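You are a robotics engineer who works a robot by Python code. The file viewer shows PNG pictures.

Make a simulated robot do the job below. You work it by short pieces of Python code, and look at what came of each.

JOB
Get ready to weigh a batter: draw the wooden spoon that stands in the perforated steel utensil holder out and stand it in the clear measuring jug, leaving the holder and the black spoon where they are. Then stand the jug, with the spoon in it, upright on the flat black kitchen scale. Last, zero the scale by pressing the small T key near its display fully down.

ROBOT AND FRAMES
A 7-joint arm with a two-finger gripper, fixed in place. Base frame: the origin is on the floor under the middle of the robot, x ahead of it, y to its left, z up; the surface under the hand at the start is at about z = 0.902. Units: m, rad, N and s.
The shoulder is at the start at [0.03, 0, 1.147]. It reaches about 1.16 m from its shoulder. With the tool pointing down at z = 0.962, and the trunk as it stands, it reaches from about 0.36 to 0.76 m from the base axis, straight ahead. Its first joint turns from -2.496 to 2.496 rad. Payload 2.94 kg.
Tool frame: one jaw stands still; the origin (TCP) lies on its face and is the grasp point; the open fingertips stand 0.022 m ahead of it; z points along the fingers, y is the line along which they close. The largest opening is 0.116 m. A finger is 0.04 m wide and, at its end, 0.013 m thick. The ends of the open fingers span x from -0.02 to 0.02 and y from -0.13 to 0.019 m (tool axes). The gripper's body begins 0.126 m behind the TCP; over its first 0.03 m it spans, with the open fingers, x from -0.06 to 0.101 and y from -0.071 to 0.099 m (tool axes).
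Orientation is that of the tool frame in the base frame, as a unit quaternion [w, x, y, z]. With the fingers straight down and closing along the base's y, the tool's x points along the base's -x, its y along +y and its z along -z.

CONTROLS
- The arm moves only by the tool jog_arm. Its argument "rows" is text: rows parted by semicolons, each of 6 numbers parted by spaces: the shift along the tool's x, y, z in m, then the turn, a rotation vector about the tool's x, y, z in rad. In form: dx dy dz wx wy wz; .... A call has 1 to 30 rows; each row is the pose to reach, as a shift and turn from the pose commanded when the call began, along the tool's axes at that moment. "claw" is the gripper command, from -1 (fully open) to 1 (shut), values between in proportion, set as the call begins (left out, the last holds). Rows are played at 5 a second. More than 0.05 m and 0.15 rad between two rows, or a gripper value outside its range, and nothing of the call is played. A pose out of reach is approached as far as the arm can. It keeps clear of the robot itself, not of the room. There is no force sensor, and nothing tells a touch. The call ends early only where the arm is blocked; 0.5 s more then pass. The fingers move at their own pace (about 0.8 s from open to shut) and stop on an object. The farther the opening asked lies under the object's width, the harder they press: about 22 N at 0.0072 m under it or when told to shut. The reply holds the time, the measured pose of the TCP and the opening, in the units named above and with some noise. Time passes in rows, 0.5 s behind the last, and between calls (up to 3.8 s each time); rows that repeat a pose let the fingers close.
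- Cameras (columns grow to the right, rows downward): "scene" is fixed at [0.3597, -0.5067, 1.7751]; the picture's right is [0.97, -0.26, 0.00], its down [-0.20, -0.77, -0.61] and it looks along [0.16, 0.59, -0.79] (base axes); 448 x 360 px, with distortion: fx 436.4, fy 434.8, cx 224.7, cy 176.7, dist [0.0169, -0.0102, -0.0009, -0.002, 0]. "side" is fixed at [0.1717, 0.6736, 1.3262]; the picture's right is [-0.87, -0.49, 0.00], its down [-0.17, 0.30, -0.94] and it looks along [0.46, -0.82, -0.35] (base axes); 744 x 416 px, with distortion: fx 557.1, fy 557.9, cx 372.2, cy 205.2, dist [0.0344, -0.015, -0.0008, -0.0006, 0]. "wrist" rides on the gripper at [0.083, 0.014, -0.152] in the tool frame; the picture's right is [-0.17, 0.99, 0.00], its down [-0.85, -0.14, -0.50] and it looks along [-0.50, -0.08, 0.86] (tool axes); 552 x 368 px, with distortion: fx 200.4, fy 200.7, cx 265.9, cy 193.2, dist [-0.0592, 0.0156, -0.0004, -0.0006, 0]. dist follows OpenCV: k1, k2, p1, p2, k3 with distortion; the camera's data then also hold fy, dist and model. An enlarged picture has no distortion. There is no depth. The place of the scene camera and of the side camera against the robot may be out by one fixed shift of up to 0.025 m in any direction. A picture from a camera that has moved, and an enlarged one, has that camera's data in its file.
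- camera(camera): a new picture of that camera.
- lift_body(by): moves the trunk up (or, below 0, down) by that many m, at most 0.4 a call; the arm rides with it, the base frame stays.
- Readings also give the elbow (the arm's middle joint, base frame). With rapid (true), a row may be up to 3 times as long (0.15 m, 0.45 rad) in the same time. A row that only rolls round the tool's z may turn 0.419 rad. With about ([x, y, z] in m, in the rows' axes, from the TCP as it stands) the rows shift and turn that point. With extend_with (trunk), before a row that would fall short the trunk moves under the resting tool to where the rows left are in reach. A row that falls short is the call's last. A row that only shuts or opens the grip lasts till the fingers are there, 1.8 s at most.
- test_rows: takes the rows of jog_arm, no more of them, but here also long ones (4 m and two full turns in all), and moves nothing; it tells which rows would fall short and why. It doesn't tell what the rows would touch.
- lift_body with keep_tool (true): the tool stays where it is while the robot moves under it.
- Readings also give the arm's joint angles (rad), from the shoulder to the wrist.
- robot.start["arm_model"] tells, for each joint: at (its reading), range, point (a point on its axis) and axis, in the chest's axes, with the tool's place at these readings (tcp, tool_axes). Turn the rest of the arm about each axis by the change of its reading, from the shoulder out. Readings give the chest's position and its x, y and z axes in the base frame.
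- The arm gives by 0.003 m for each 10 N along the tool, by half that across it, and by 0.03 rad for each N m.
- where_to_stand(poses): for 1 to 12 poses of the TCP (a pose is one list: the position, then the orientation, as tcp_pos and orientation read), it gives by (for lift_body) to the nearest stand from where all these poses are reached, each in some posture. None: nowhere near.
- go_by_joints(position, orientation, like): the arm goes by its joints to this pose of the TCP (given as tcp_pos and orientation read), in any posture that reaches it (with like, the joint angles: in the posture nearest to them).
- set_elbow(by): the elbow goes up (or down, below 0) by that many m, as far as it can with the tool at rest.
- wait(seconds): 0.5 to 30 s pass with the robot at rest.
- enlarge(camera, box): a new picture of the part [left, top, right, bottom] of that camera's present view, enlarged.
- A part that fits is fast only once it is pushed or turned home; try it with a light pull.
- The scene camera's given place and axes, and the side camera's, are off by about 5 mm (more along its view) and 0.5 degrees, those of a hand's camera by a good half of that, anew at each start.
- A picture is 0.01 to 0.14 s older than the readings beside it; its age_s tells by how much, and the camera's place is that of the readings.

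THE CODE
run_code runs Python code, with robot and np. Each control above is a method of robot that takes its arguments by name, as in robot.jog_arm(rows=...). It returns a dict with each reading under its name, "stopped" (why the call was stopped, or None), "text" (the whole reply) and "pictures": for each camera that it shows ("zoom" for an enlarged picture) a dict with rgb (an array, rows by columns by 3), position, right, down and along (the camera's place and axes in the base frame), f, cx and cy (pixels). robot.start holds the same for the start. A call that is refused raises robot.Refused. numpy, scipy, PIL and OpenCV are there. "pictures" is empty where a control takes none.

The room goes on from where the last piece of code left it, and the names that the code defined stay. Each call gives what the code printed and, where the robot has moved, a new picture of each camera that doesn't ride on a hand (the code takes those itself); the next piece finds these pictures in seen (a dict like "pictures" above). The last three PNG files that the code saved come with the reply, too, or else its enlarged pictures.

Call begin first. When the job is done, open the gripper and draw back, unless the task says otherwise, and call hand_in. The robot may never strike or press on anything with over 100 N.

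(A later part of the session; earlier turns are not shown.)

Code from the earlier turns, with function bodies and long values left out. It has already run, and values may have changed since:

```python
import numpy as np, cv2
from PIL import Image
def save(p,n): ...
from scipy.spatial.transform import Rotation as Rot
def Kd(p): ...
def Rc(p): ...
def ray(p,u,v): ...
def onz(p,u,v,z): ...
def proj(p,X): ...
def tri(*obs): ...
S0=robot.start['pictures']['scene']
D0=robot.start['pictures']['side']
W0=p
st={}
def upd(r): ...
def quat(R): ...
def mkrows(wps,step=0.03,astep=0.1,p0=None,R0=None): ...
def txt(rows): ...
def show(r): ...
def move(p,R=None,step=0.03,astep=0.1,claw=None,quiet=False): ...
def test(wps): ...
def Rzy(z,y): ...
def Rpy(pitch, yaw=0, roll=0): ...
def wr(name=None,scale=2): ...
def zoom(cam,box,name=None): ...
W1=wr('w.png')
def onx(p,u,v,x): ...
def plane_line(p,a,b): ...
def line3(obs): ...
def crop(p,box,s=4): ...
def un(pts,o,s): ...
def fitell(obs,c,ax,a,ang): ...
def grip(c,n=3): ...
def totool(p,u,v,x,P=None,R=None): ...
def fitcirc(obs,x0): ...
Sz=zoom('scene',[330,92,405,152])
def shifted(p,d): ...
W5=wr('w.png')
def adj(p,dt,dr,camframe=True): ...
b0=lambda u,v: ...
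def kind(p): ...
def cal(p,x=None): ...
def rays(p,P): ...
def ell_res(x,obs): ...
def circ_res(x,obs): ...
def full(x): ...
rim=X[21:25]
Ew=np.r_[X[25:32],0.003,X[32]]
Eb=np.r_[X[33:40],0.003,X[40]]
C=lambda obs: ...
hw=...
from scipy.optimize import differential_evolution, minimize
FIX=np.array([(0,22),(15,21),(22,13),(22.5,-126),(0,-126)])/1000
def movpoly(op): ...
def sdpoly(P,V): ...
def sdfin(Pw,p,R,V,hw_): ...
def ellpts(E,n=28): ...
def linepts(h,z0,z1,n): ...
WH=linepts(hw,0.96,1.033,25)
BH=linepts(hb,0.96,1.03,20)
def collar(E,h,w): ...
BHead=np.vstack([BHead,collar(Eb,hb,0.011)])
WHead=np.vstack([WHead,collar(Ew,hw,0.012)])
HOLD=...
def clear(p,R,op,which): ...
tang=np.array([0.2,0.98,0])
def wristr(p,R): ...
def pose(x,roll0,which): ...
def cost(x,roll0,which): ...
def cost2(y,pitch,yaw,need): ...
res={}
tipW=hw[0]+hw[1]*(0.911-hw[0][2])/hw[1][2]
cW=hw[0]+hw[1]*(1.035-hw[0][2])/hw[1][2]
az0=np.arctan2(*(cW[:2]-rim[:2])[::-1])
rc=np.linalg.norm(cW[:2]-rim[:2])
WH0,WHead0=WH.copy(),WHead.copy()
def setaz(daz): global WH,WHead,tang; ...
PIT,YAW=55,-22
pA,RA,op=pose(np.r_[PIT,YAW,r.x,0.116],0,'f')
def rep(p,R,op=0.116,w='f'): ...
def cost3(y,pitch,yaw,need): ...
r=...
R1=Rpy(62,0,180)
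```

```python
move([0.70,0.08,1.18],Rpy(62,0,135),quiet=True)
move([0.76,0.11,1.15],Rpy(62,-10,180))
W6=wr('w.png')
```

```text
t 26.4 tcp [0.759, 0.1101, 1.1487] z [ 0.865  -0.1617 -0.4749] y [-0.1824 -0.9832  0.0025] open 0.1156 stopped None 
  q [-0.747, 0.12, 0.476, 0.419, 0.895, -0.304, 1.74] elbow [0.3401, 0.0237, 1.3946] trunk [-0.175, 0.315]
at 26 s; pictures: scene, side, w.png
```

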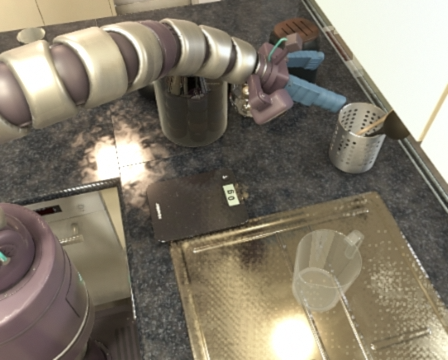

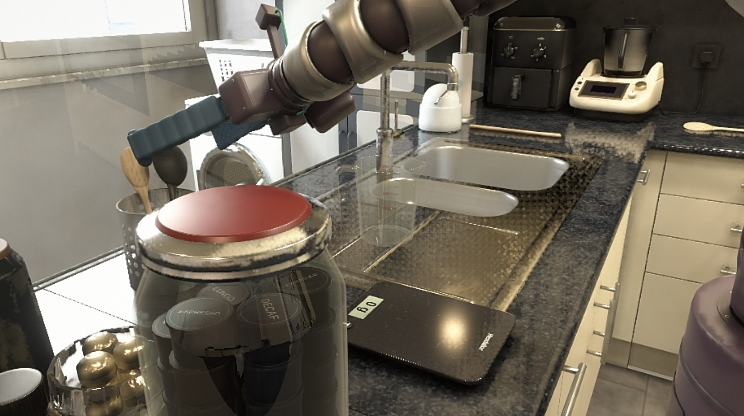

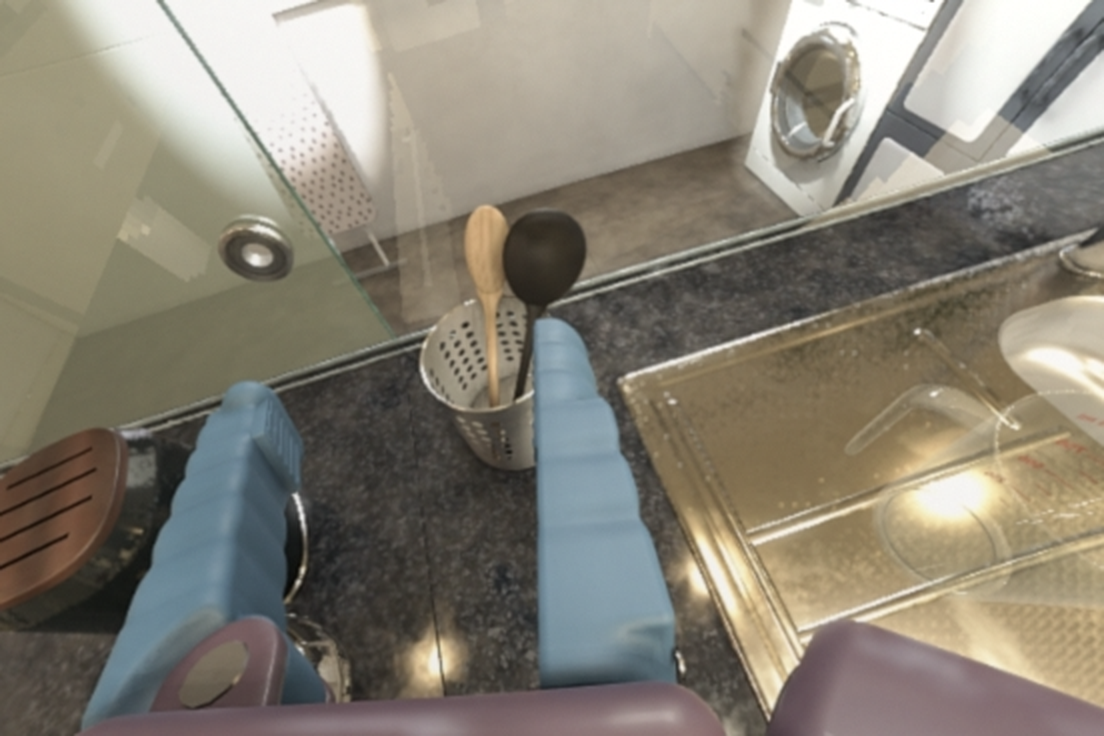

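```python
r=upd(robot.lift_body(by=0.1,keep_tool=True)); show(r)
pA,RA=res[62,-35]
pre=pA-0.06*RA[:,2]
test([(pre+[0,0,0.05],RA),(pre,RA),(pA,RA),(pA+[0,0.025,0],RA)])
for b in (0.1,0.08,0.06,0.04,0.02,0.01,0): rep(pA-b*RA[:,2],RA)
```

```text
t 28.4 tcp [0.7583, 0.1103, 1.1498] z [ 0.8671 -0.1626 -0.4708] y [-0.1817 -0.9833  0.0048] open 0.1156 stopped None 
  q [-0.717, 0.169, 0.538, 0.447, 0.588, -0.319, 1.988] elbow [0.364, 0.0248, 1.4271] trunk [-0.275, 0.215]
every row is in reach
[0.8166 0.1873 1.0824] wood=0.096 black=0.0961 bhead=0.0958 whead=0.1055 hold=0.0207 n=[ 0.6913 -0.395  -0.6047] zc=0.9935
[0.8311 0.1772 1.0731] wood=0.0763 black=0.0765 bhead=0.0764 whead=0.0858 hold=0.0111 n=[ 0.7066 -0.3779 -0.5978] zc=0.9965
[0.8455 0.1671 1.0637] wood=0.0568 black=0.057 bhead=0.0573 whead=0.0662 hold=0.0111 n=[ 0.6963 -0.3337 -0.635 ] zc=0.9965
[0.86   0.157  1.0543] wood=0.0373 black=0.0378 bhead=0.0385 whead=0.0469 hold=0.0111 n=[ 0.7247 -0.271  -0.633 ] zc=0.9995
[0.8745 0.1468 1.0449] wood=0.0184 black=0.0195 bhead=0.0208 whead=0.0277 hold=0.0111 n=[ 0.7829 -0.1004 -0.6134] zc=1.0026
[0.8817 0.1418 1.0402] wood=0.0099 black=0.0117 bhead=0.0141 whead=0.0177 hold=0.0111 n=[ 0.8837  0.1144 -0.4545] zc=1.0056
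[0.8889 0.1367 1.0355] wood=0.0041 black=0.0054 bhead=0.0083 whead=0.0077 hold=0.0111 n=[ 0.6547  0.7237 -0.2307] zc=1.0056
at 28 s; pictures: scene, side
```

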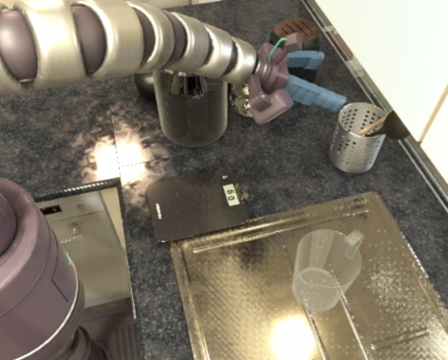

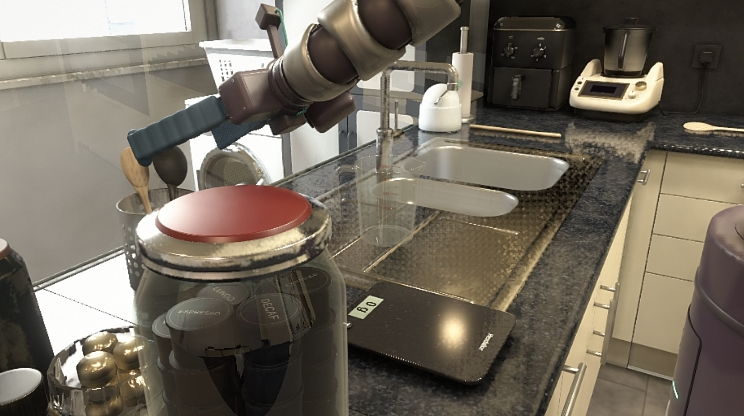

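```python
pre=pA-0.03*RA[:,2]+[0,0,0.045]
move(pre+[-0.02,0,0.04],RA,step=0.02,astep=0.06,quiet=True)
move(pre,RA,step=0.012)
def overlay(p,sets,name,s=2):
    q=cal(p);im=cv2.resize(p['rgb'],None,fx=s,fy=s,interpolation=cv2.INTER_CUBIC)
    for P,col in sets:
        for u,v in proj(q,P):
            if abs(u)<5000 and abs(v)<5000: cv2.circle(im,(int(round((u+.5)*s-.5)),int(round((v+.5)*s-.5))),2,col,-1)
    Image.fromarray(im).save(name)
def fingerpts(p,R,op=None):
    L=[[x,y,z] for x in (-0.02,0.02) for y,z in [(0,0.022),(0.015,0.021),(0.022,0.013),(0,0),(0.022,0),(0,-0.02),(0.022,-0.02)]]
    return p+np.array(L)@R.T
upd(robot.wait(seconds=0.5))
Z8=zoom('wrist',[190,60,350,200])
overlay(Z8,[(WH,(255,0,0)),(BH,(0,255,0)),(WHead,(255,0,0)),(BHead,(0,255,0)),(HOLD[:72],(0,0,255)),(fingerpts(st['p'],st['R']),(255,255,0)),(fingerpts(pA,RA),(255,0,255))],'a.png')
```

```text
t 31.5 tcp [0.8674, 0.153, 1.0946] z [ 0.7254 -0.5075 -0.465 ] y [-0.5096 -0.8501  0.1328] open 0.1156 stopped None 
  q [-0.85, 0.461, 0.248, 0.115, 1.864, -0.311, 1.447] elbow [0.4378, 0.2447, 1.315] trunk [-0.283, 0.207]
at 32 s; pictures: scene, side, a.png
```

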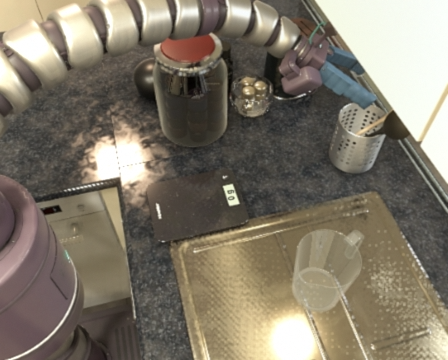

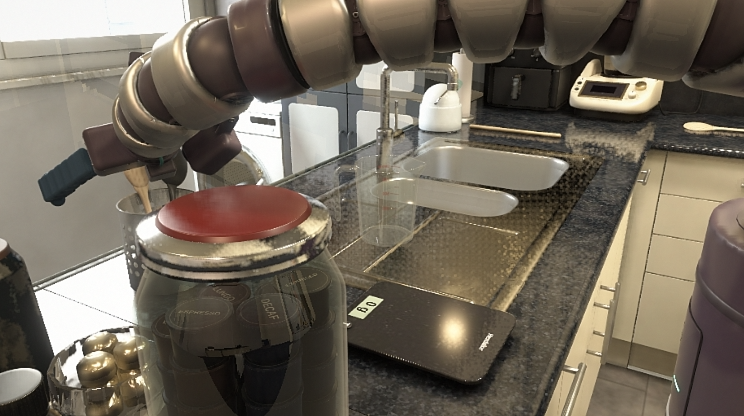

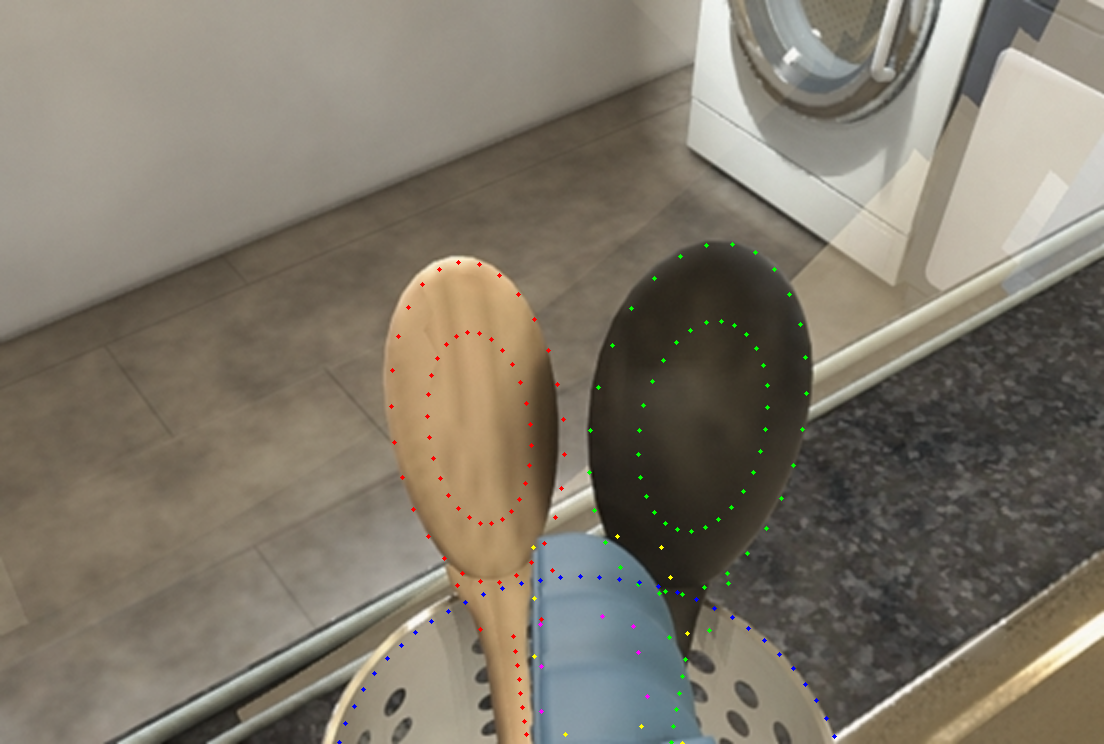

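```python
r=upd(robot.lift_body(by=0.06,keep_tool=True)); show(r)
test([(pA,RA),(pA+[0,0.025,0],RA)])
AM=robot.start['arm_model']
def fk(r):
    q=r['joint angles'];T=np.eye(4);out=[]
    for i in range(7):
        pt=np.array(AM['point'][i]);out.append(T[:3,:3]@pt+T[:3,3])
        Ri=Rot.from_rotvec(np.array(AM['axis'][i])*(q[i]-AM['at'][i])).as_matrix();M=np.eye(4);M[:3,:3]=Ri;M[:3,3]=pt-Ri@pt;T=T@M
    out.append(T[:3,:3]@np.array(AM['tcp'])+T[:3,3])
    return np.array(out)@np.array(r['chest axes'])+r['chest position']
print(fk(st['r']))
move(pA-0.025*RA[:,2]+[0,0,0.004],RA,step=0.008)
upd(robot.wait(seconds=0.5));print(fk(st['r']));rep(st['p'],st['R'])
Z9=zoom('wrist',[200,90,340,230])
overlay(Z9,[(WH,(255,0,0)),(BH,(0,255,0)),(WHead,(255,0,0)),(BHead,(0,255,0)),(HOLD[:72],(0,0,255)),(fingerpts(st['p'],st['R']),(255,255,0)),(fingerpts(pA,RA),(255,0,255))],'a.png')
Sz2=zoom('scene',[320,80,410,160],'b.png')
```

```text
t 33.5 tcp [0.8678, 0.1525, 1.0947] z [ 0.7273 -0.5073 -0.4622] y [-0.5094 -0.8504  0.1317] open 0.1156 stopped None 
  q [-0.878, 0.506, 0.265, 0.098, 1.888, -0.295, 1.496] elbow [0.4396, 0.2553, 1.3243] trunk [-0.343, 0.147]
every row is in reach
[[0.0302 0.0014 1.1634]
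 [0.045  0.0191 1.3827]
 [0.1408 0.115  1.3895]
 [0.3408 0.1911 1.2637]
 [0.4008 0.2135 1.2406]
 [0.5316 0.3418 1.2083]
 [0.5753 0.3114 1.1806]
 [0.7234 0.2089 1.087 ]]
t 35.1 tcp [0.8698, 0.1478, 1.0527] z [ 0.7213 -0.5083 -0.4705] y [-0.5098 -0.8495  0.1363] open 0.1156 stopped None 
  q [-0.841, 0.538, 0.241, 0.086, 1.925, -0.291, 1.52] elbow [0.4474, 0.2517, 1.2914] trunk [-0.343, 0.147]
[[0.0301 0.0014 1.1634]
 [0.0456 0.0185 1.3827]
 [0.1456 0.1101 1.3766]
 [0.3363 0.1787 1.2332]
 [0.3958 0.2006 1.2083]
 [0.5261 0.3278 1.1707]
 [0.5695 0.2975 1.1425]
 [0.7164 0.1949 1.047 ]]
[0.8703 0.15   1.0522] wood=0.0266 black=0.0274 bhead=0.026 whead=0.0357 hold=0.0151 n=[ 0.781  -0.2043 -0.5894] zc=1.0056
at 36 s; pictures: scene, side, a.png, b.png
```

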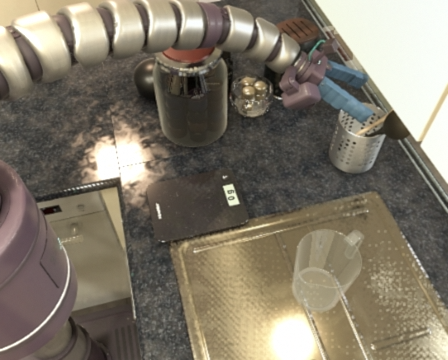

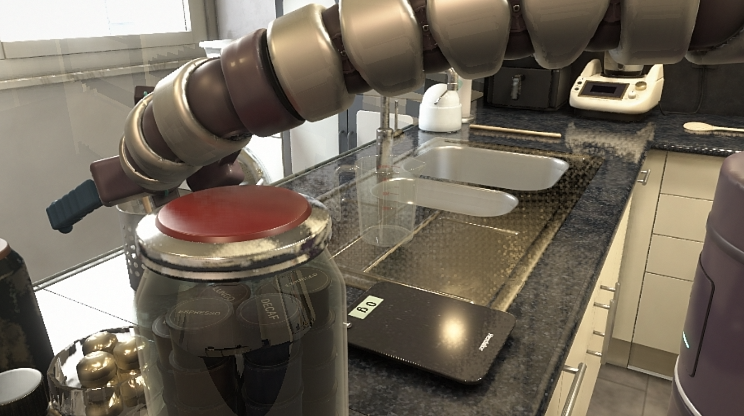

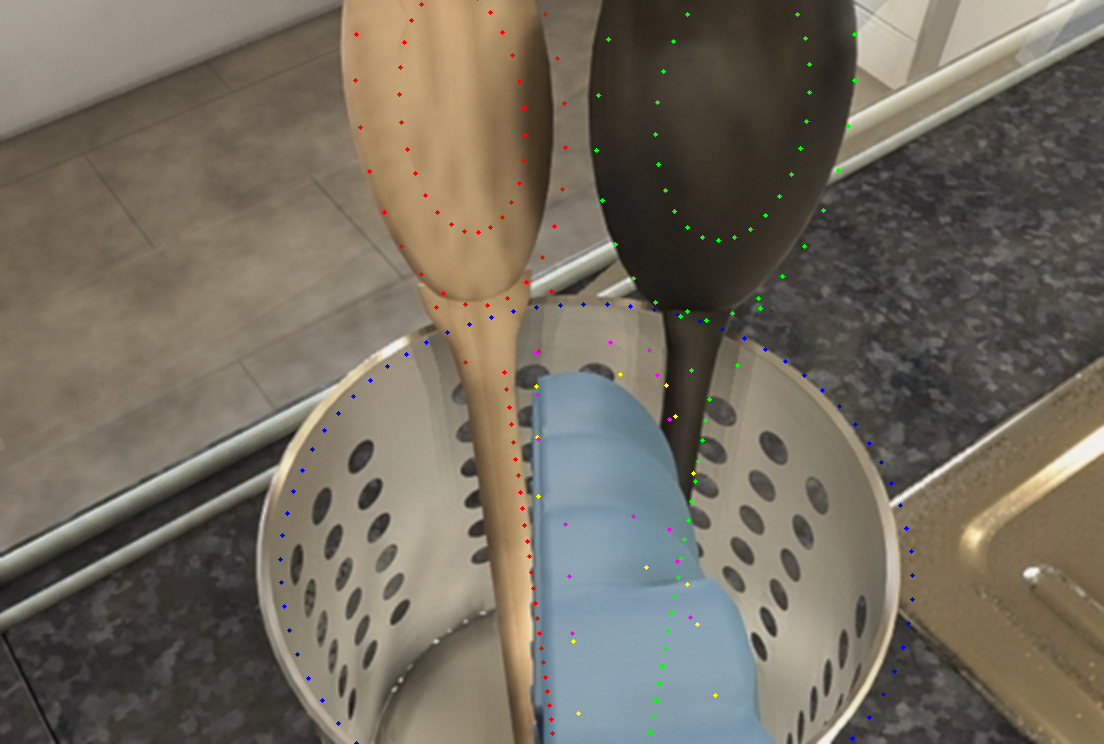

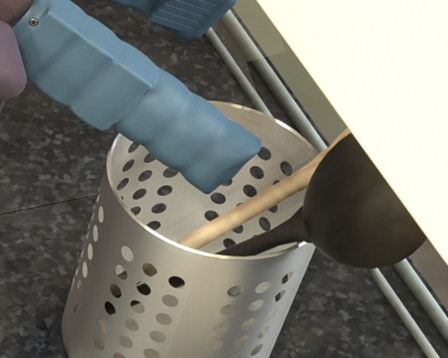

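```python
sh=-0.0022*RA[:,1]
WH0+=sh;WHead0+=sh;BH+=sh;BHead+=sh;HOLD+=sh;tipW+=sh;rim[:3]+=sh;Ew[:3]+=sh;Eb[:3]+=sh;setaz(0)
pA=pA+sh
def settle(t=0.6):
    robot.wait(seconds=t);return upd(robot.wait(seconds=0.5))
move(pA,RA,step=0.004);settle();rep(st['p'],st['R'])
def look(n='a.png',box=(200,70,340,210)):
    Z=zoom('wrist',box)
    overlay(Z,[(WH,(255,0,0)),(BH,(0,255,0)),(WHead,(255,0,0)),(BHead,(0,255,0)),(HOLD[:72],(0,0,255))],n);return Z
Z10=look()
Sz2=zoom('scene',[320,80,410,160],'b.png')
```

```text
t 37.7 tcp [0.8892, 0.1392, 1.0344] z [ 0.7226 -0.5061 -0.4708] y [-0.5075 -0.8509  0.1357] open 0.1156 stopped None 
  q [-0.714, 0.569, 0.169, 0.049, 1.997, -0.3, 1.456] elbow [0.4602, 0.2422, 1.2606] trunk [-0.343, 0.147]
[0.8892 0.1392 1.0346] wood=0.0041 black=0.0056 bhead=0.0093 whead=0.0081 hold=0.0102 n=[ 0.6877  0.6825 -0.2585] zc=1.0054
at 39 s; pictures: scene, side, a.png, b.png
```

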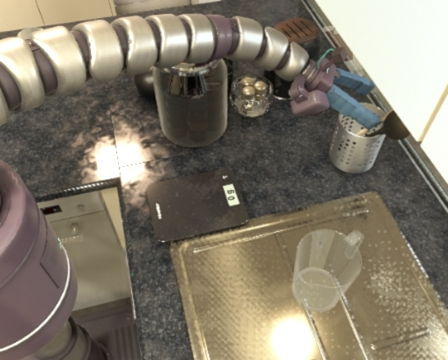

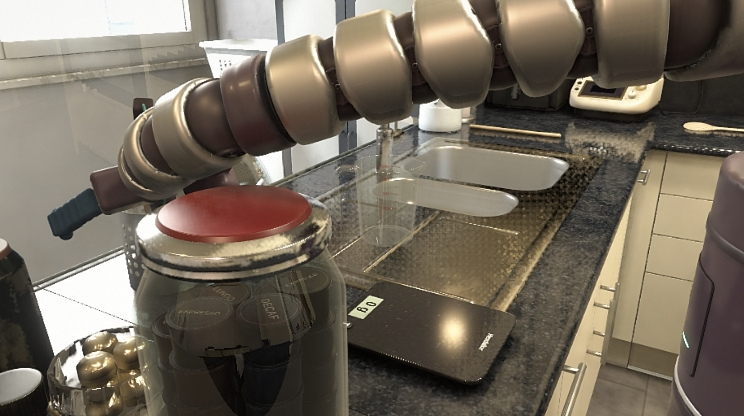

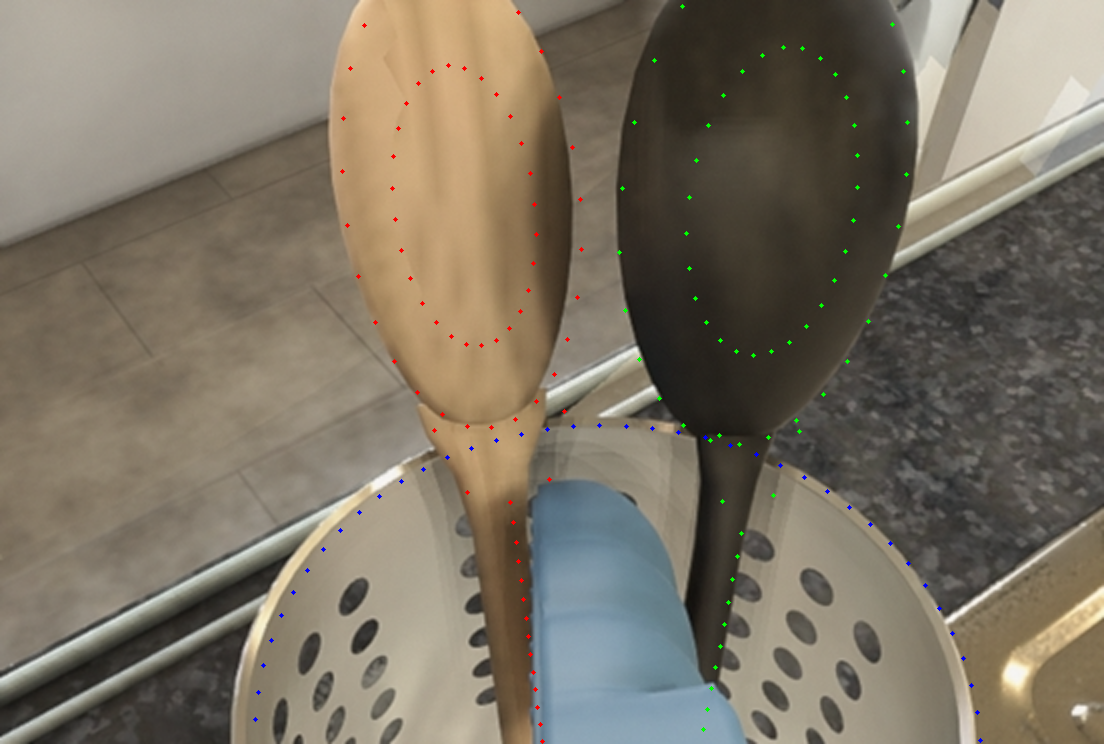

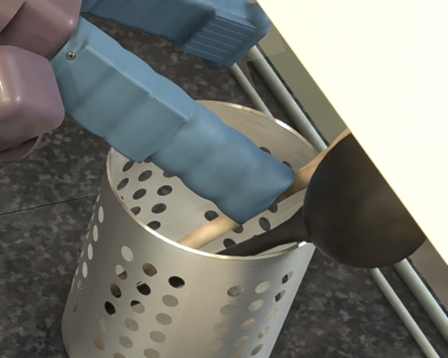

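```python
path=[]
for daz,yaw,roll in ((3,-35,-8.7),(8,-34,-8),(16,-31,-6),(24,-28,-4),(32,-25,-2),(38,-23,0)):
    hc=setaz(daz);R=Rpy(62,yaw,180+roll)
    def c3(y):
        p=np.r_[y,pA[2]-min(daz,16)/16*0.002];c=clear(p,R,0.116,'f')
        return -min(c['black'],c['bhead']*0.7,c['whead']*1.2,c['hold']*0.8,0.008)+3*abs(c['wood'])+0.02*max(0,0.88-c['n']@tang)
    r=differential_evolution(c3,[(pA[0]-0.01,pA[0]+0.02),(pA[1]-0.008,pA[1]+0.04)],popsize=10,maxiter=30,seed=1,polish=False,tol=1e-4)
    p=np.r_[r.x,pA[2]-min(daz,16)/16*0.002];path.append((p,R))
    print(daz,'head',hc,'d',p-pA);rep(p,R)
setaz(0)
test(path)
```

```text
3 head [0.9524 0.1189 1.0722] d [ 0.0037  0.0045 -0.0004]
[0.8937 0.143  1.0348] wood=0.0 black=0.0093 bhead=0.0113 whead=0.0064 hold=0.0106 n=[ 0.5631  0.7874 -0.2665] zc=1.0056
8 head [0.9535 0.1239 1.0729] d [ 0.004   0.0069 -0.001 ]
[0.894  0.1455 1.0342] wood=-0.0 black=0.0113 bhead=0.0135 whead=0.0054 hold=0.0096 n=[ 0.5352  0.8383 -0.1407] zc=1.006
16 head [0.9546 0.1322 1.0741] d [ 0.0029  0.0111 -0.002 ]
[0.8929 0.1496 1.0332] wood=-0.0 black=0.0145 bhead=0.0176 whead=0.0049 hold=0.0072 n=[ 0.3415  0.8865 -0.3142] zc=1.0036
24 head [0.9546 0.1404 1.0757] d [ 0.002   0.0146 -0.002 ]
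[0.892  0.1531 1.0332] wood=-0.0 black=0.0177 bhead=0.0207 whead=0.004 hold=0.006 n=[ 0.3971  0.9073 -0.1385] zc=1.0045
32 head [0.9536 0.1486 1.0775] d [ 0.0012  0.0179 -0.002 ]
[0.8912 0.1564 1.0332] wood=-0.0 black=0.0207 bhead=0.0237 whead=0.0033 hold=0.0049 n=[ 0.4075  0.9127 -0.0308] zc=1.0056
38 head [0.9521 0.1545 1.0791] d [ 0.0129  0.0158 -0.002 ]
[0.903  0.1544 1.0332] wood=0.0 black=0.0241 bhead=0.0215 whead=0.0012 hold=0.0076 n=[ 0.2235  0.9283 -0.2933] zc=1.0096
every row is in reach
at 39 s; pictures: scene, side
```

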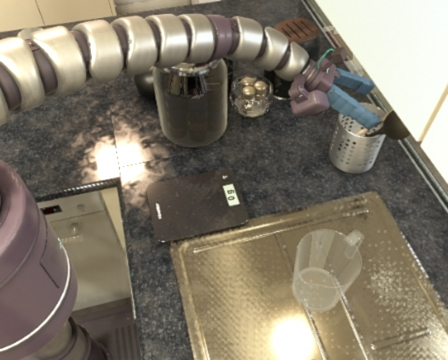

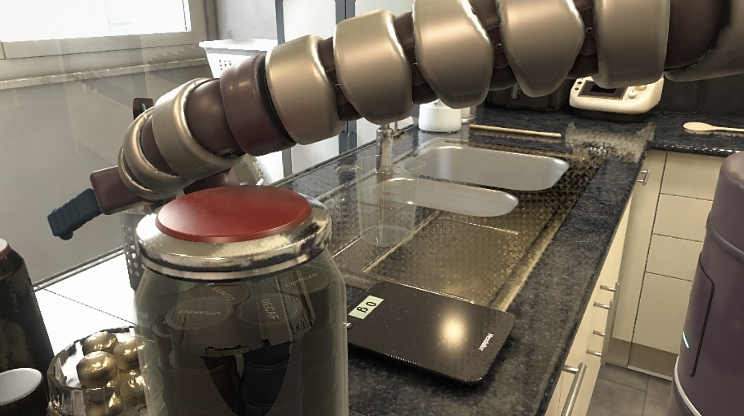

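```python
def follow(wps,step=0.002,astep=0.01,claw=None):
    rows=mkrows(wps,step,astep);assert len(rows)<=30,len(rows)
    kw={} if claw is None else {'claw':claw}
    r=upd(robot.jog_arm(rows=txt(rows),**kw));show(r)
    if r['stopped']: print(r['text'])
    return r
follow([([0.8935,0.143,1.035],Rpy(62,-35,171.3)),([0.894,0.1455,1.035],Rpy(61.5,-34,172)),([0.894,0.1496,1.035],Rpy(61,-31,174))],step=0.0015)
settle();setaz(16);rep(st['p'],st['R'])
Z11=look(box=(180,55,350,205))
Sz2=zoom('scene',[320,80,410,160],'b.png')
```

```text
t 42.1 tcp [0.8945, 0.1477, 1.0349] z [ 0.7514 -0.447  -0.4854] y [-0.4686 -0.8794  0.0845] open 0.1156 stopped None 
  q [-0.754, 0.555, 0.208, 0.07, 1.97, -0.264, 1.501] elbow [0.4623, 0.2349, 1.2742] trunk [-0.343, 0.147]
[0.8945 0.1479 1.0348] wood=0.0007 black=0.0141 bhead=0.015 whead=0.0033 hold=0.0107 n=[ 0.4709  0.8781 -0.0852] zc=1.0067
at 43 s; pictures: scene, side, a.png, b.png
```

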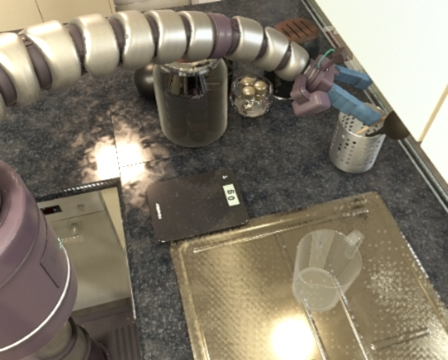

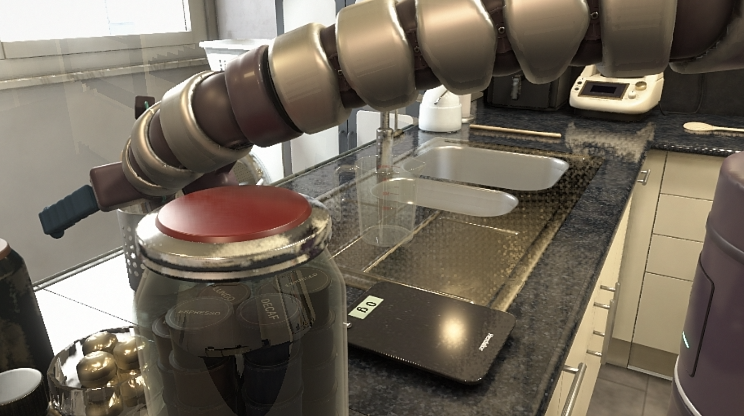

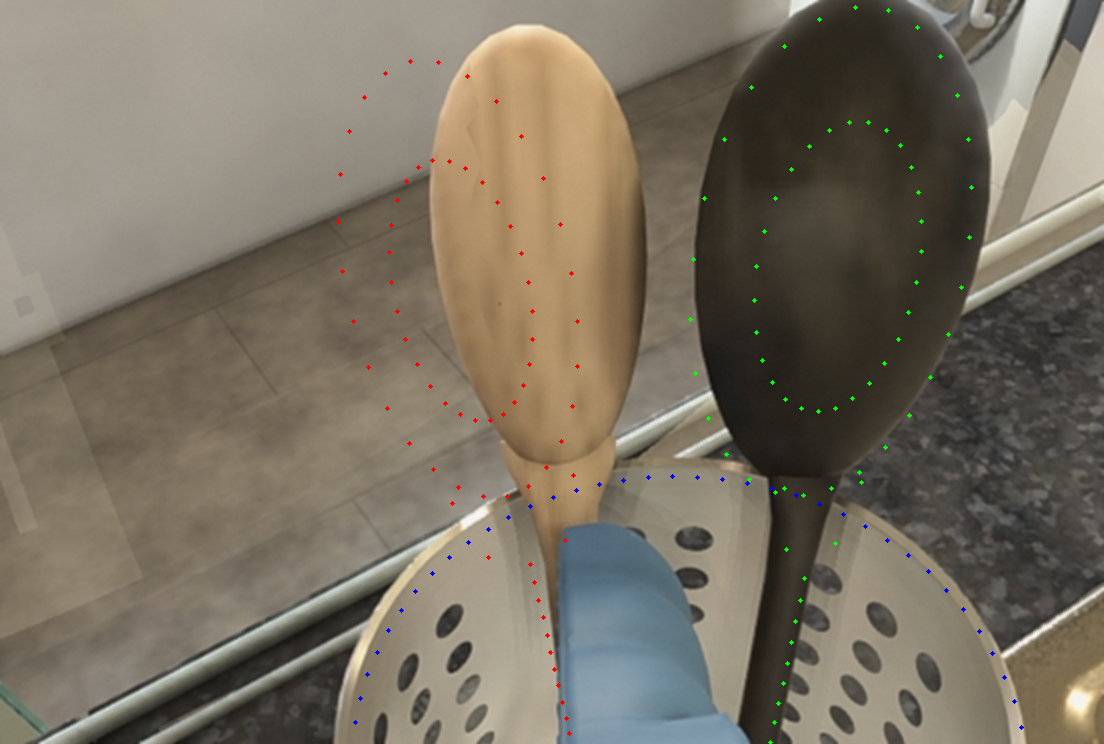

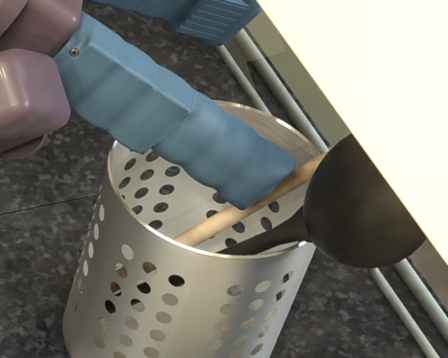

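```python
setaz(0)
Sz3=zoom('scene',[335,95,405,150])
def fingeredge(p,R):
    L=[[x,y,z] for x in np.linspace(-0.02,0.02,5) for y,z in [(0,0.022),(0.015,0.021),(0.022,0.013)]]+[[x,y,z] for x in (-0.02,0.02) for y in (0,0.022) for z in (0,-0.02,-0.04)]
    return p+np.array(L)@R.T
overlay(Sz3,[(WH-sh,(255,0,0)),(BH-sh,(0,255,0)),(HOLD[:72]-sh,(0,0,255)),(fingeredge(st['p'],st['R']),(255,255,0))],'b.png')
overlay(Z11,[(WH,(255,0,0)),(BH,(0,255,0)),(WHead,(255,0,0)),(BHead,(0,255,0)),(HOLD[:72],(0,0,255)),(fingeredge(st['p'],st['R']),(255,255,0))],'a.png')
```

```text
at 43 s; pictures: b.png, a.png
```

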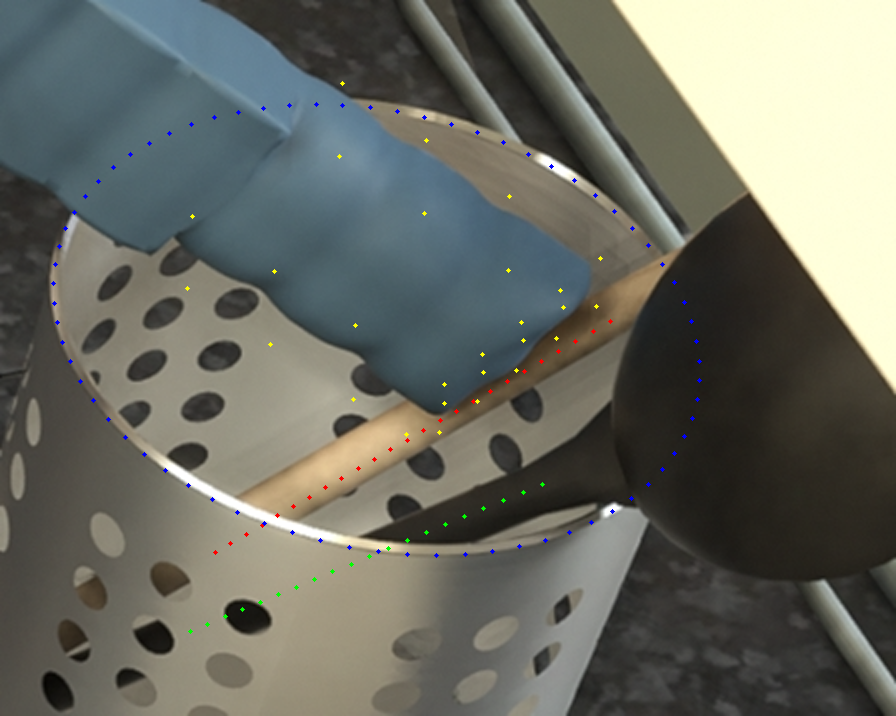

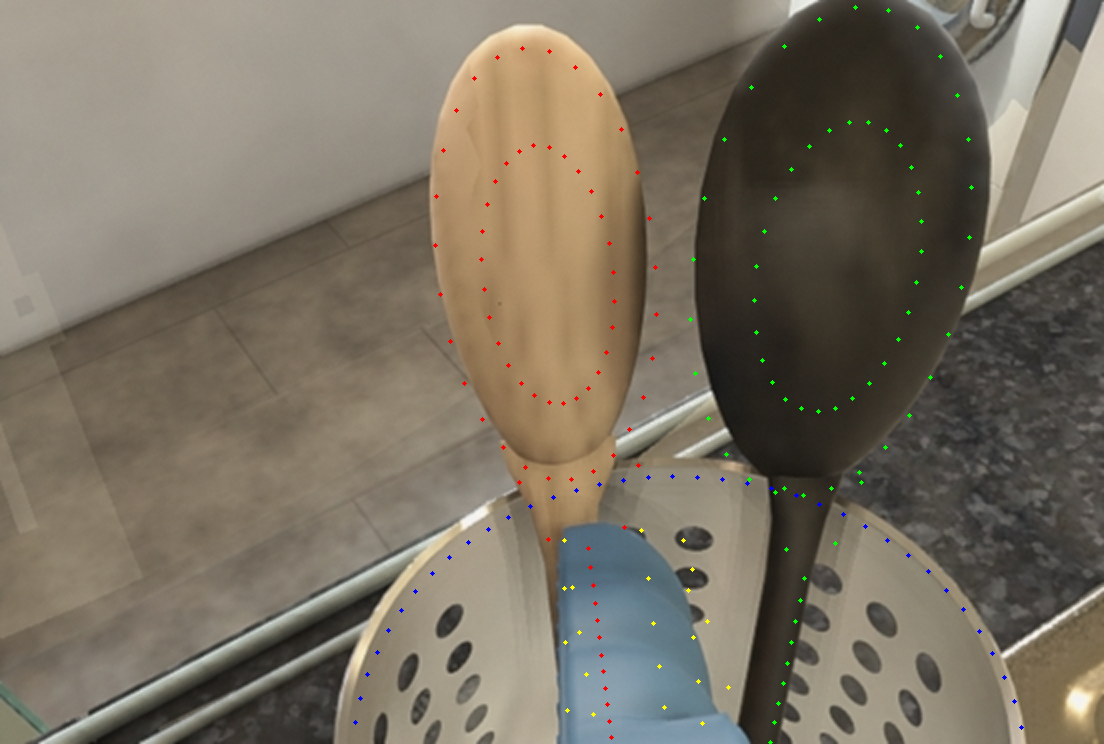

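```python
Sn=zoom('scene',[330,92,405,152])
def diff(a,b,name,s=2):
    ga=cv2.cvtColor(a['rgb'],cv2.COLOR_RGB2GRAY);gb=cv2.cvtColor(b['rgb'],cv2.COLOR_RGB2GRAY)
    Image.fromarray(cv2.resize(np.dstack([ga,gb,gb]),None,fx=s,fy=s,interpolation=cv2.INTER_CUBIC)).save(name)
diff(Sz,Sn,'a.png')
sdw=sdfin(WH,st['p'],st['R'],FIX,0.02);print(np.c_[WH[:,2],((WH-st['p'])@st['R'])*1000,sdw*1000][8:])
```

```text
[[  0.9841 -46.6209   2.4142  21.2887  26.6209]
 [  0.9871 -42.8183   2.5237  21.8543  22.8183]
 [  0.9902 -39.0157   2.6333  22.4199  19.025 ]
 [  0.9932 -35.2131   2.7428  22.9855  15.2577]
 [  0.9963 -31.4105   2.8523  23.551   11.542 ]
 [  0.9993 -27.6078   2.9618  24.1166   7.9505]
 [  1.0024 -23.8052   3.0713  24.6822   4.7726]
 [  1.0054 -20.0026   3.1808  25.2478   3.4522]
 [  1.0085 -16.2      3.2903  25.8134   4.0238]
 [  1.0115 -12.3974   3.3999  26.379    4.5955]
 [  1.0145  -8.5948   3.5094  26.9446   5.1671]
 [  1.0176  -4.7922   3.6189  27.5102   5.7387]
 [  1.0206  -0.9896   3.7284  28.0758   6.3103]
 [  1.0237   2.813    3.8379  28.6414   6.882 ]
 [  1.0267   6.6156   3.9474  29.207    7.4536]
 [  1.0298  10.4182   4.0569  29.7726   8.0252]
 [  1.0328  14.2208   4.1665  30.3382   8.5968]]
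at 43 s; pictures: a.png
```

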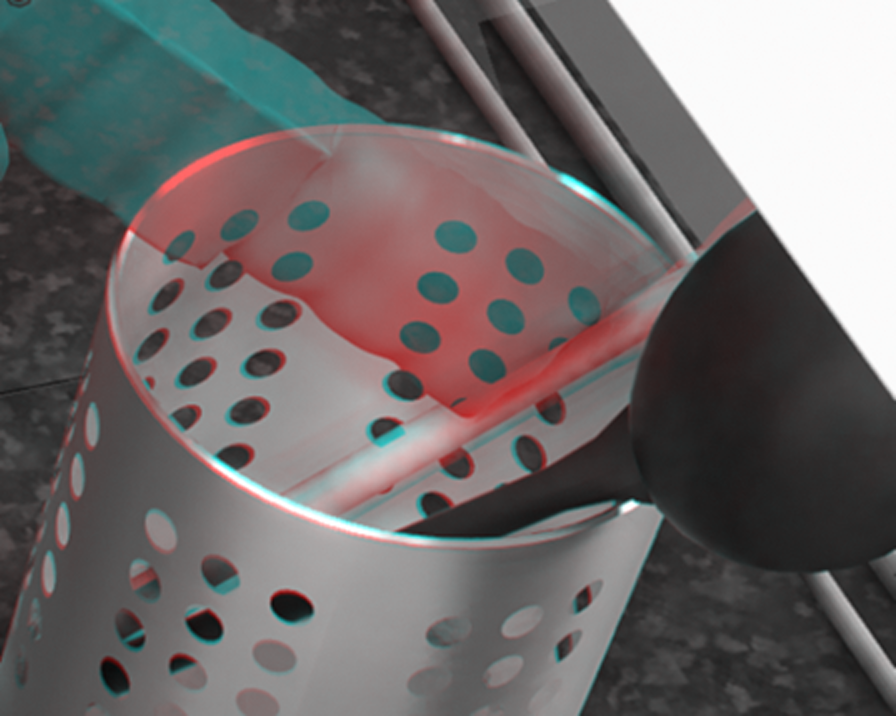

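```python
R=st['R'];move(st['p']-0.015*R[:,2]+0.004*R[:,1],step=0.003);settle()
Z12=look(box=(180,55,350,205))
def chan(pitch,yaw,zc,ydist,zlevel,roll0=180):
    z=Rpy(pitch,yaw)[:,2];d=(WH[-1]-WH[0]);d/=np.linalg.norm(d)
    y=np.cross(z,d);R=Rzy(z,y)
    X=WH[0]+d*(zlevel-WH[0][2])/d[2]
    return X-R@np.array([0.02,-ydist,zc]),R
for pitch,yaw in ((58,-34),(52,-30),(48,-27),(45,-25)):
  for zl in (1.03,1.024):
    p,R=chan(pitch,yaw,0.017,0.007,zl);print(pitch,yaw,zl,round(wristr(p,R),3),R[:,1],end=' ');rep(p,R)
```

```text
t 44.8 tcp [0.8807, 0.1515, 1.0427] z [ 0.7502 -0.4494 -0.4851] y [-0.4709 -0.8781  0.0852] open 0.1156 stopped None 
  q [-0.857, 0.532, 0.271, 0.089, 1.927, -0.257, 1.52] elbow [0.45, 0.2435, 1.2846] trunk [-0.343, 0.147]
58 -34 1.03 0.756 [-0.512  -0.8547  0.0856] [0.8945 0.1355 1.0227] wood=0.0018 black=0.0004 bhead=0.0072 whead=0.0045 hold=0.0074 n=[ 0.512   0.8547 -0.0856] zc=1.0298
58 -34 1.024 0.753 [-0.512  -0.8547  0.0856] [0.8903 0.1374 1.0167] wood=0.0018 black=-0.0012 bhead=0.0107 whead=0.012 hold=0.0004 n=[ 0.512   0.8547 -0.0856] zc=0.9963
52 -30 1.03 0.753 [-0.4681 -0.8825  0.0459] [0.8938 0.1348 1.0251] wood=0.0018 black=0.0004 bhead=0.0066 whead=0.0046 hold=0.0125 n=[ 0.4681  0.8825 -0.0459] zc=1.0298
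52 -30 1.024 0.75 [-0.4681 -0.8825  0.0459] [0.8896 0.1368 1.0191] wood=0.0018 black=-0.0014 bhead=0.0099 whead=0.0122 hold=0.0081 n=[ 0.4681  0.8825 -0.0459] zc=0.9963
48 -27 1.03 0.753 [-0.4381 -0.8987  0.0196] [0.8934 0.1342 1.0267] wood=0.0018 black=0.0006 bhead=0.0061 whead=0.0047 hold=0.0118 n=[ 0.4381  0.8987 -0.0196] zc=1.0298
48 -27 1.024 0.75 [-0.4381 -0.8987  0.0196] [0.8892 0.1361 1.0207] wood=0.0018 black=-0.0012 bhead=0.009 whead=0.0122 hold=0.0126 n=[ 0.4381  0.8987 -0.0196] zc=0.9963
45 -25 1.03 0.755 [-0.4194 -0.9078  0.0035] [0.8932 0.1338 1.0279] wood=0.0018 black=0.0008 bhead=0.0058 whead=0.0046 hold=0.0115 n=[ 0.4194  0.9078 -0.0035] zc=1.0298
45 -25 1.024 0.752 [-0.4194 -0.9078  0.0035] [0.889  0.1357 1.0219] wood=0.0018 black=-0.0006 bhead=0.0083 whead=0.0122 hold=0.0157 n=[ 0.4194  0.9078 -0.0035] zc=0.9963
at 46 s; pictures: scene, side, a.png
```

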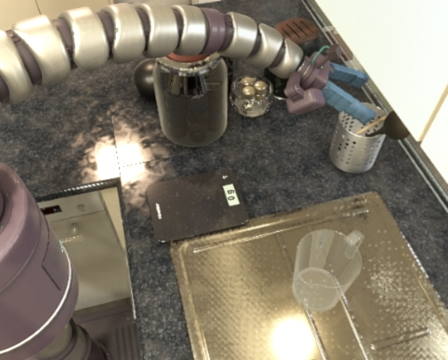

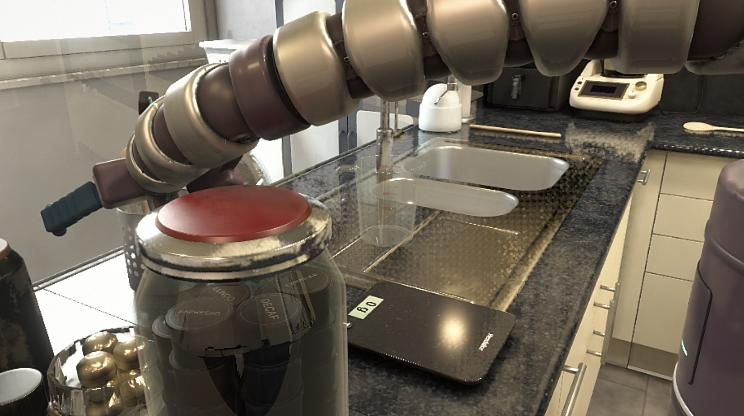

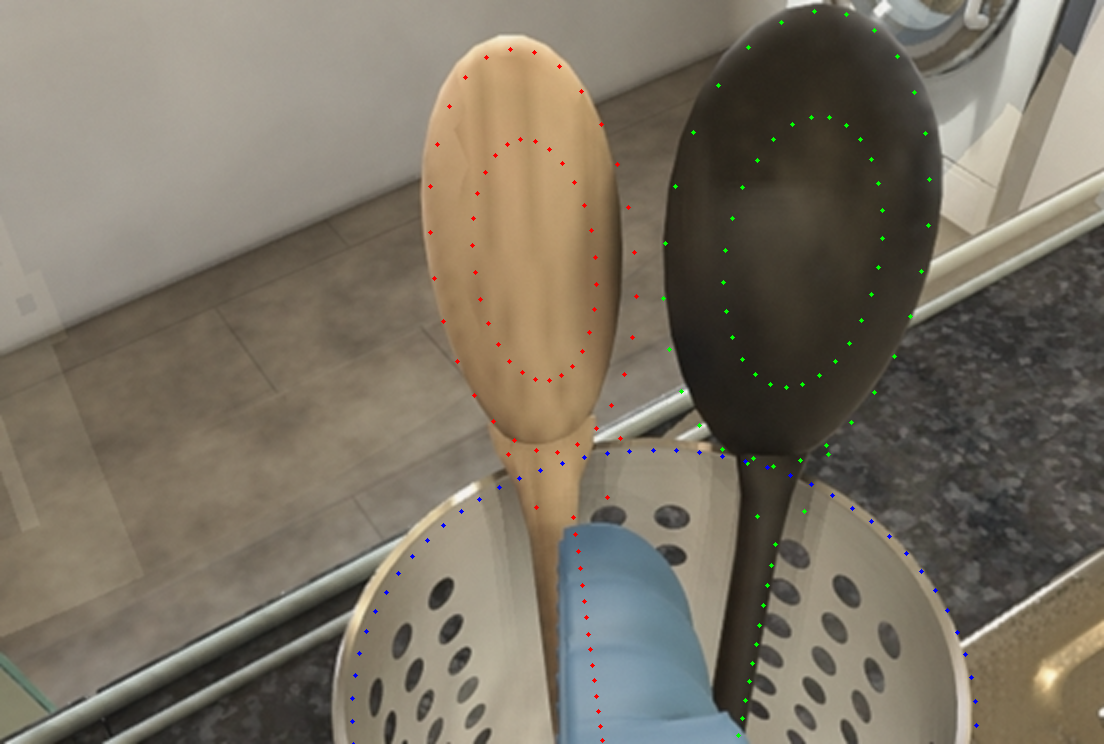

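```python
yv=st['R'][:,1].copy()
WH0-=0.0035*yv;WHead0-=0.002*yv;BH-=0.0016*yv;HOLD-=0.0015*yv;rim[:3]-=0.0015*yv;tipW-=0.003*yv;setaz(0)
pB,RB=chan(50,-28.5,0.016,0.007,1.03);rep(pB,RB)
test([(pB-0.018*RB[:,2],RB),(pB,RB),(pB+[0,0.02,0],RB)])
follow([(pB-0.02*RB[:,2],RB)],step=0.003,astep=0.02);settle();rep(st['p'],st['R'])
Z13=look(box=(195,70,345,220))
Sn=zoom('scene',[330,92,405,152],'b.png')
```

```text
[0.8953 0.1361 1.0251] wood=0.0018 black=0.001 bhead=0.0084 whead=0.0045 hold=0.0114 n=[ 0.4584  0.8884 -0.0251] zc=1.0235
every row is in reach
t 48.3 tcp [0.8824, 0.1426, 1.0375] z [ 0.6719 -0.366  -0.6439] y [-0.4564 -0.8893  0.0293] open 0.1156 stopped None 
  q [-0.607, 0.489, 0.145, 0.117, 2.169, -0.258, 1.351] elbow [0.4744, 0.205, 1.3285] trunk [-0.332, 0.158]
[0.8819 0.1436 1.0377] wood=0.0102 black=0.0124 bhead=0.0142 whead=0.0139 hold=0.0178 n=[ 0.8044  0.0671 -0.5905] zc=1.0296
at 49 s; pictures: scene, side, a.png, b.png
```

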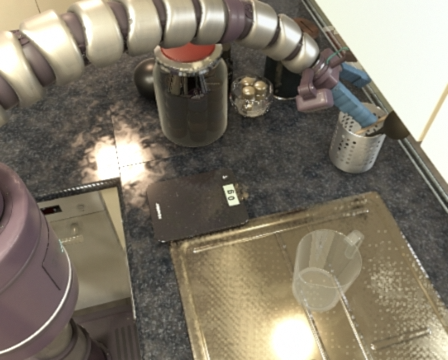

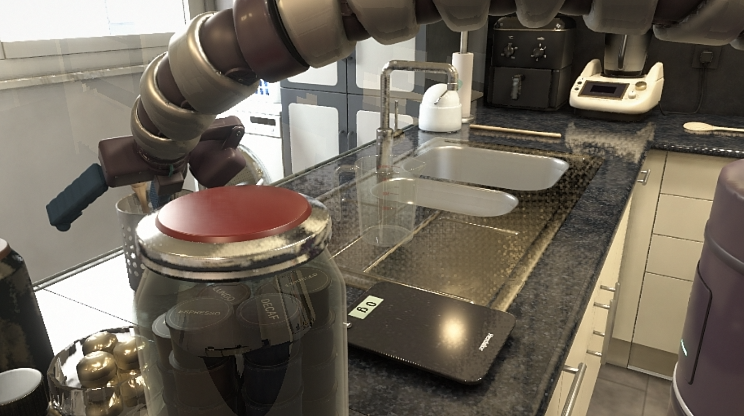

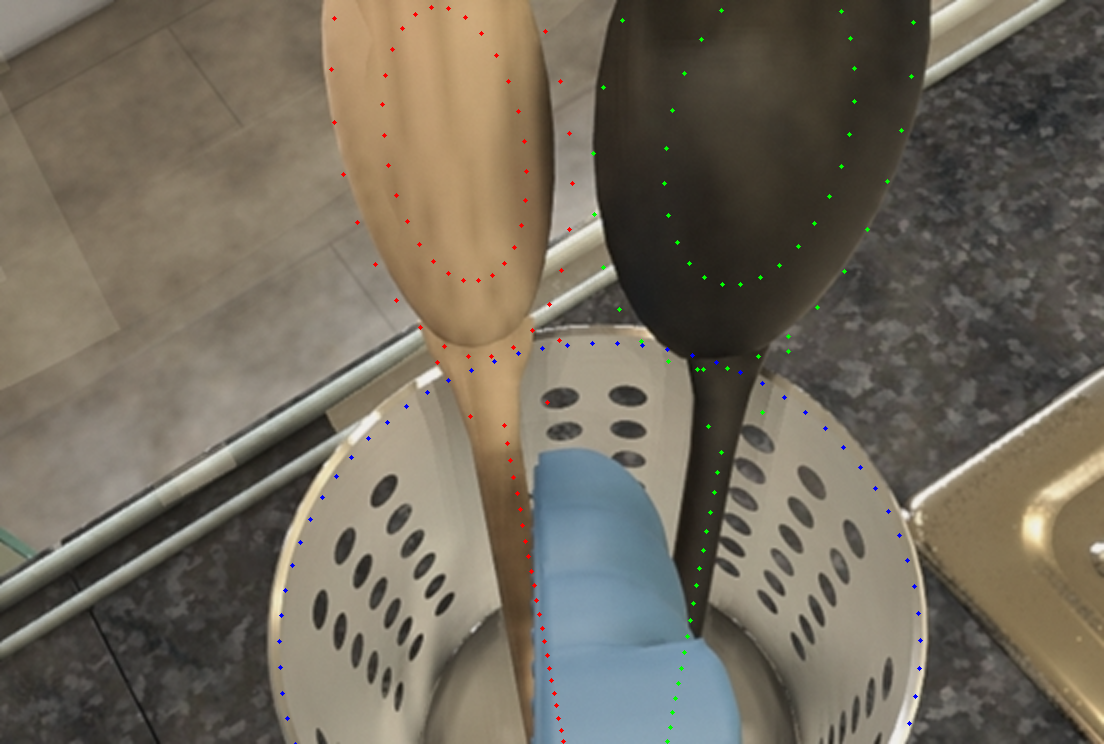

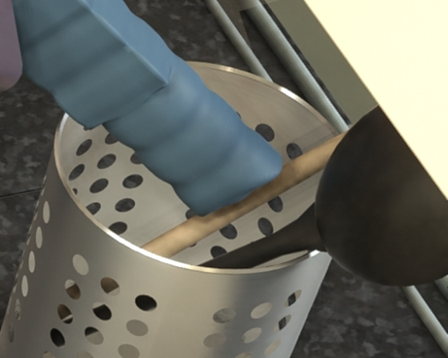

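```python
WH0-=0.0015*RB[:,1];setaz(0)
pB2=pB-0.0018*RB[:,1]
follow([(pB2-0.012*RB[:,2],RB),(pB2,RB)],step=0.002,astep=0.02);settle();rep(st['p'],st['R'])
Z14=look(box=(195,60,345,210))
Sn2=zoom('scene',[330,92,405,152]);diff(Sn,Sn2,'b.png')
```

```text
t 52.2 tcp [0.8953, 0.137, 1.0257] z [ 0.6719 -0.366  -0.6439] y [-0.4564 -0.8893  0.0293] open 0.1156 stopped None 
  q [-0.545, 0.515, 0.11, 0.086, 2.239, -0.267, 1.288] elbow [0.4875, 0.1945, 1.3096] trunk [-0.332, 0.158]
[0.8954 0.1368 1.0259] wood=0.0026 black=0.0017 bhead=0.0091 whead=0.0041 hold=0.0117 n=[ 0.4564  0.8893 -0.0293] zc=1.0296
at 53 s; pictures: scene, side, a.png, b.png
```

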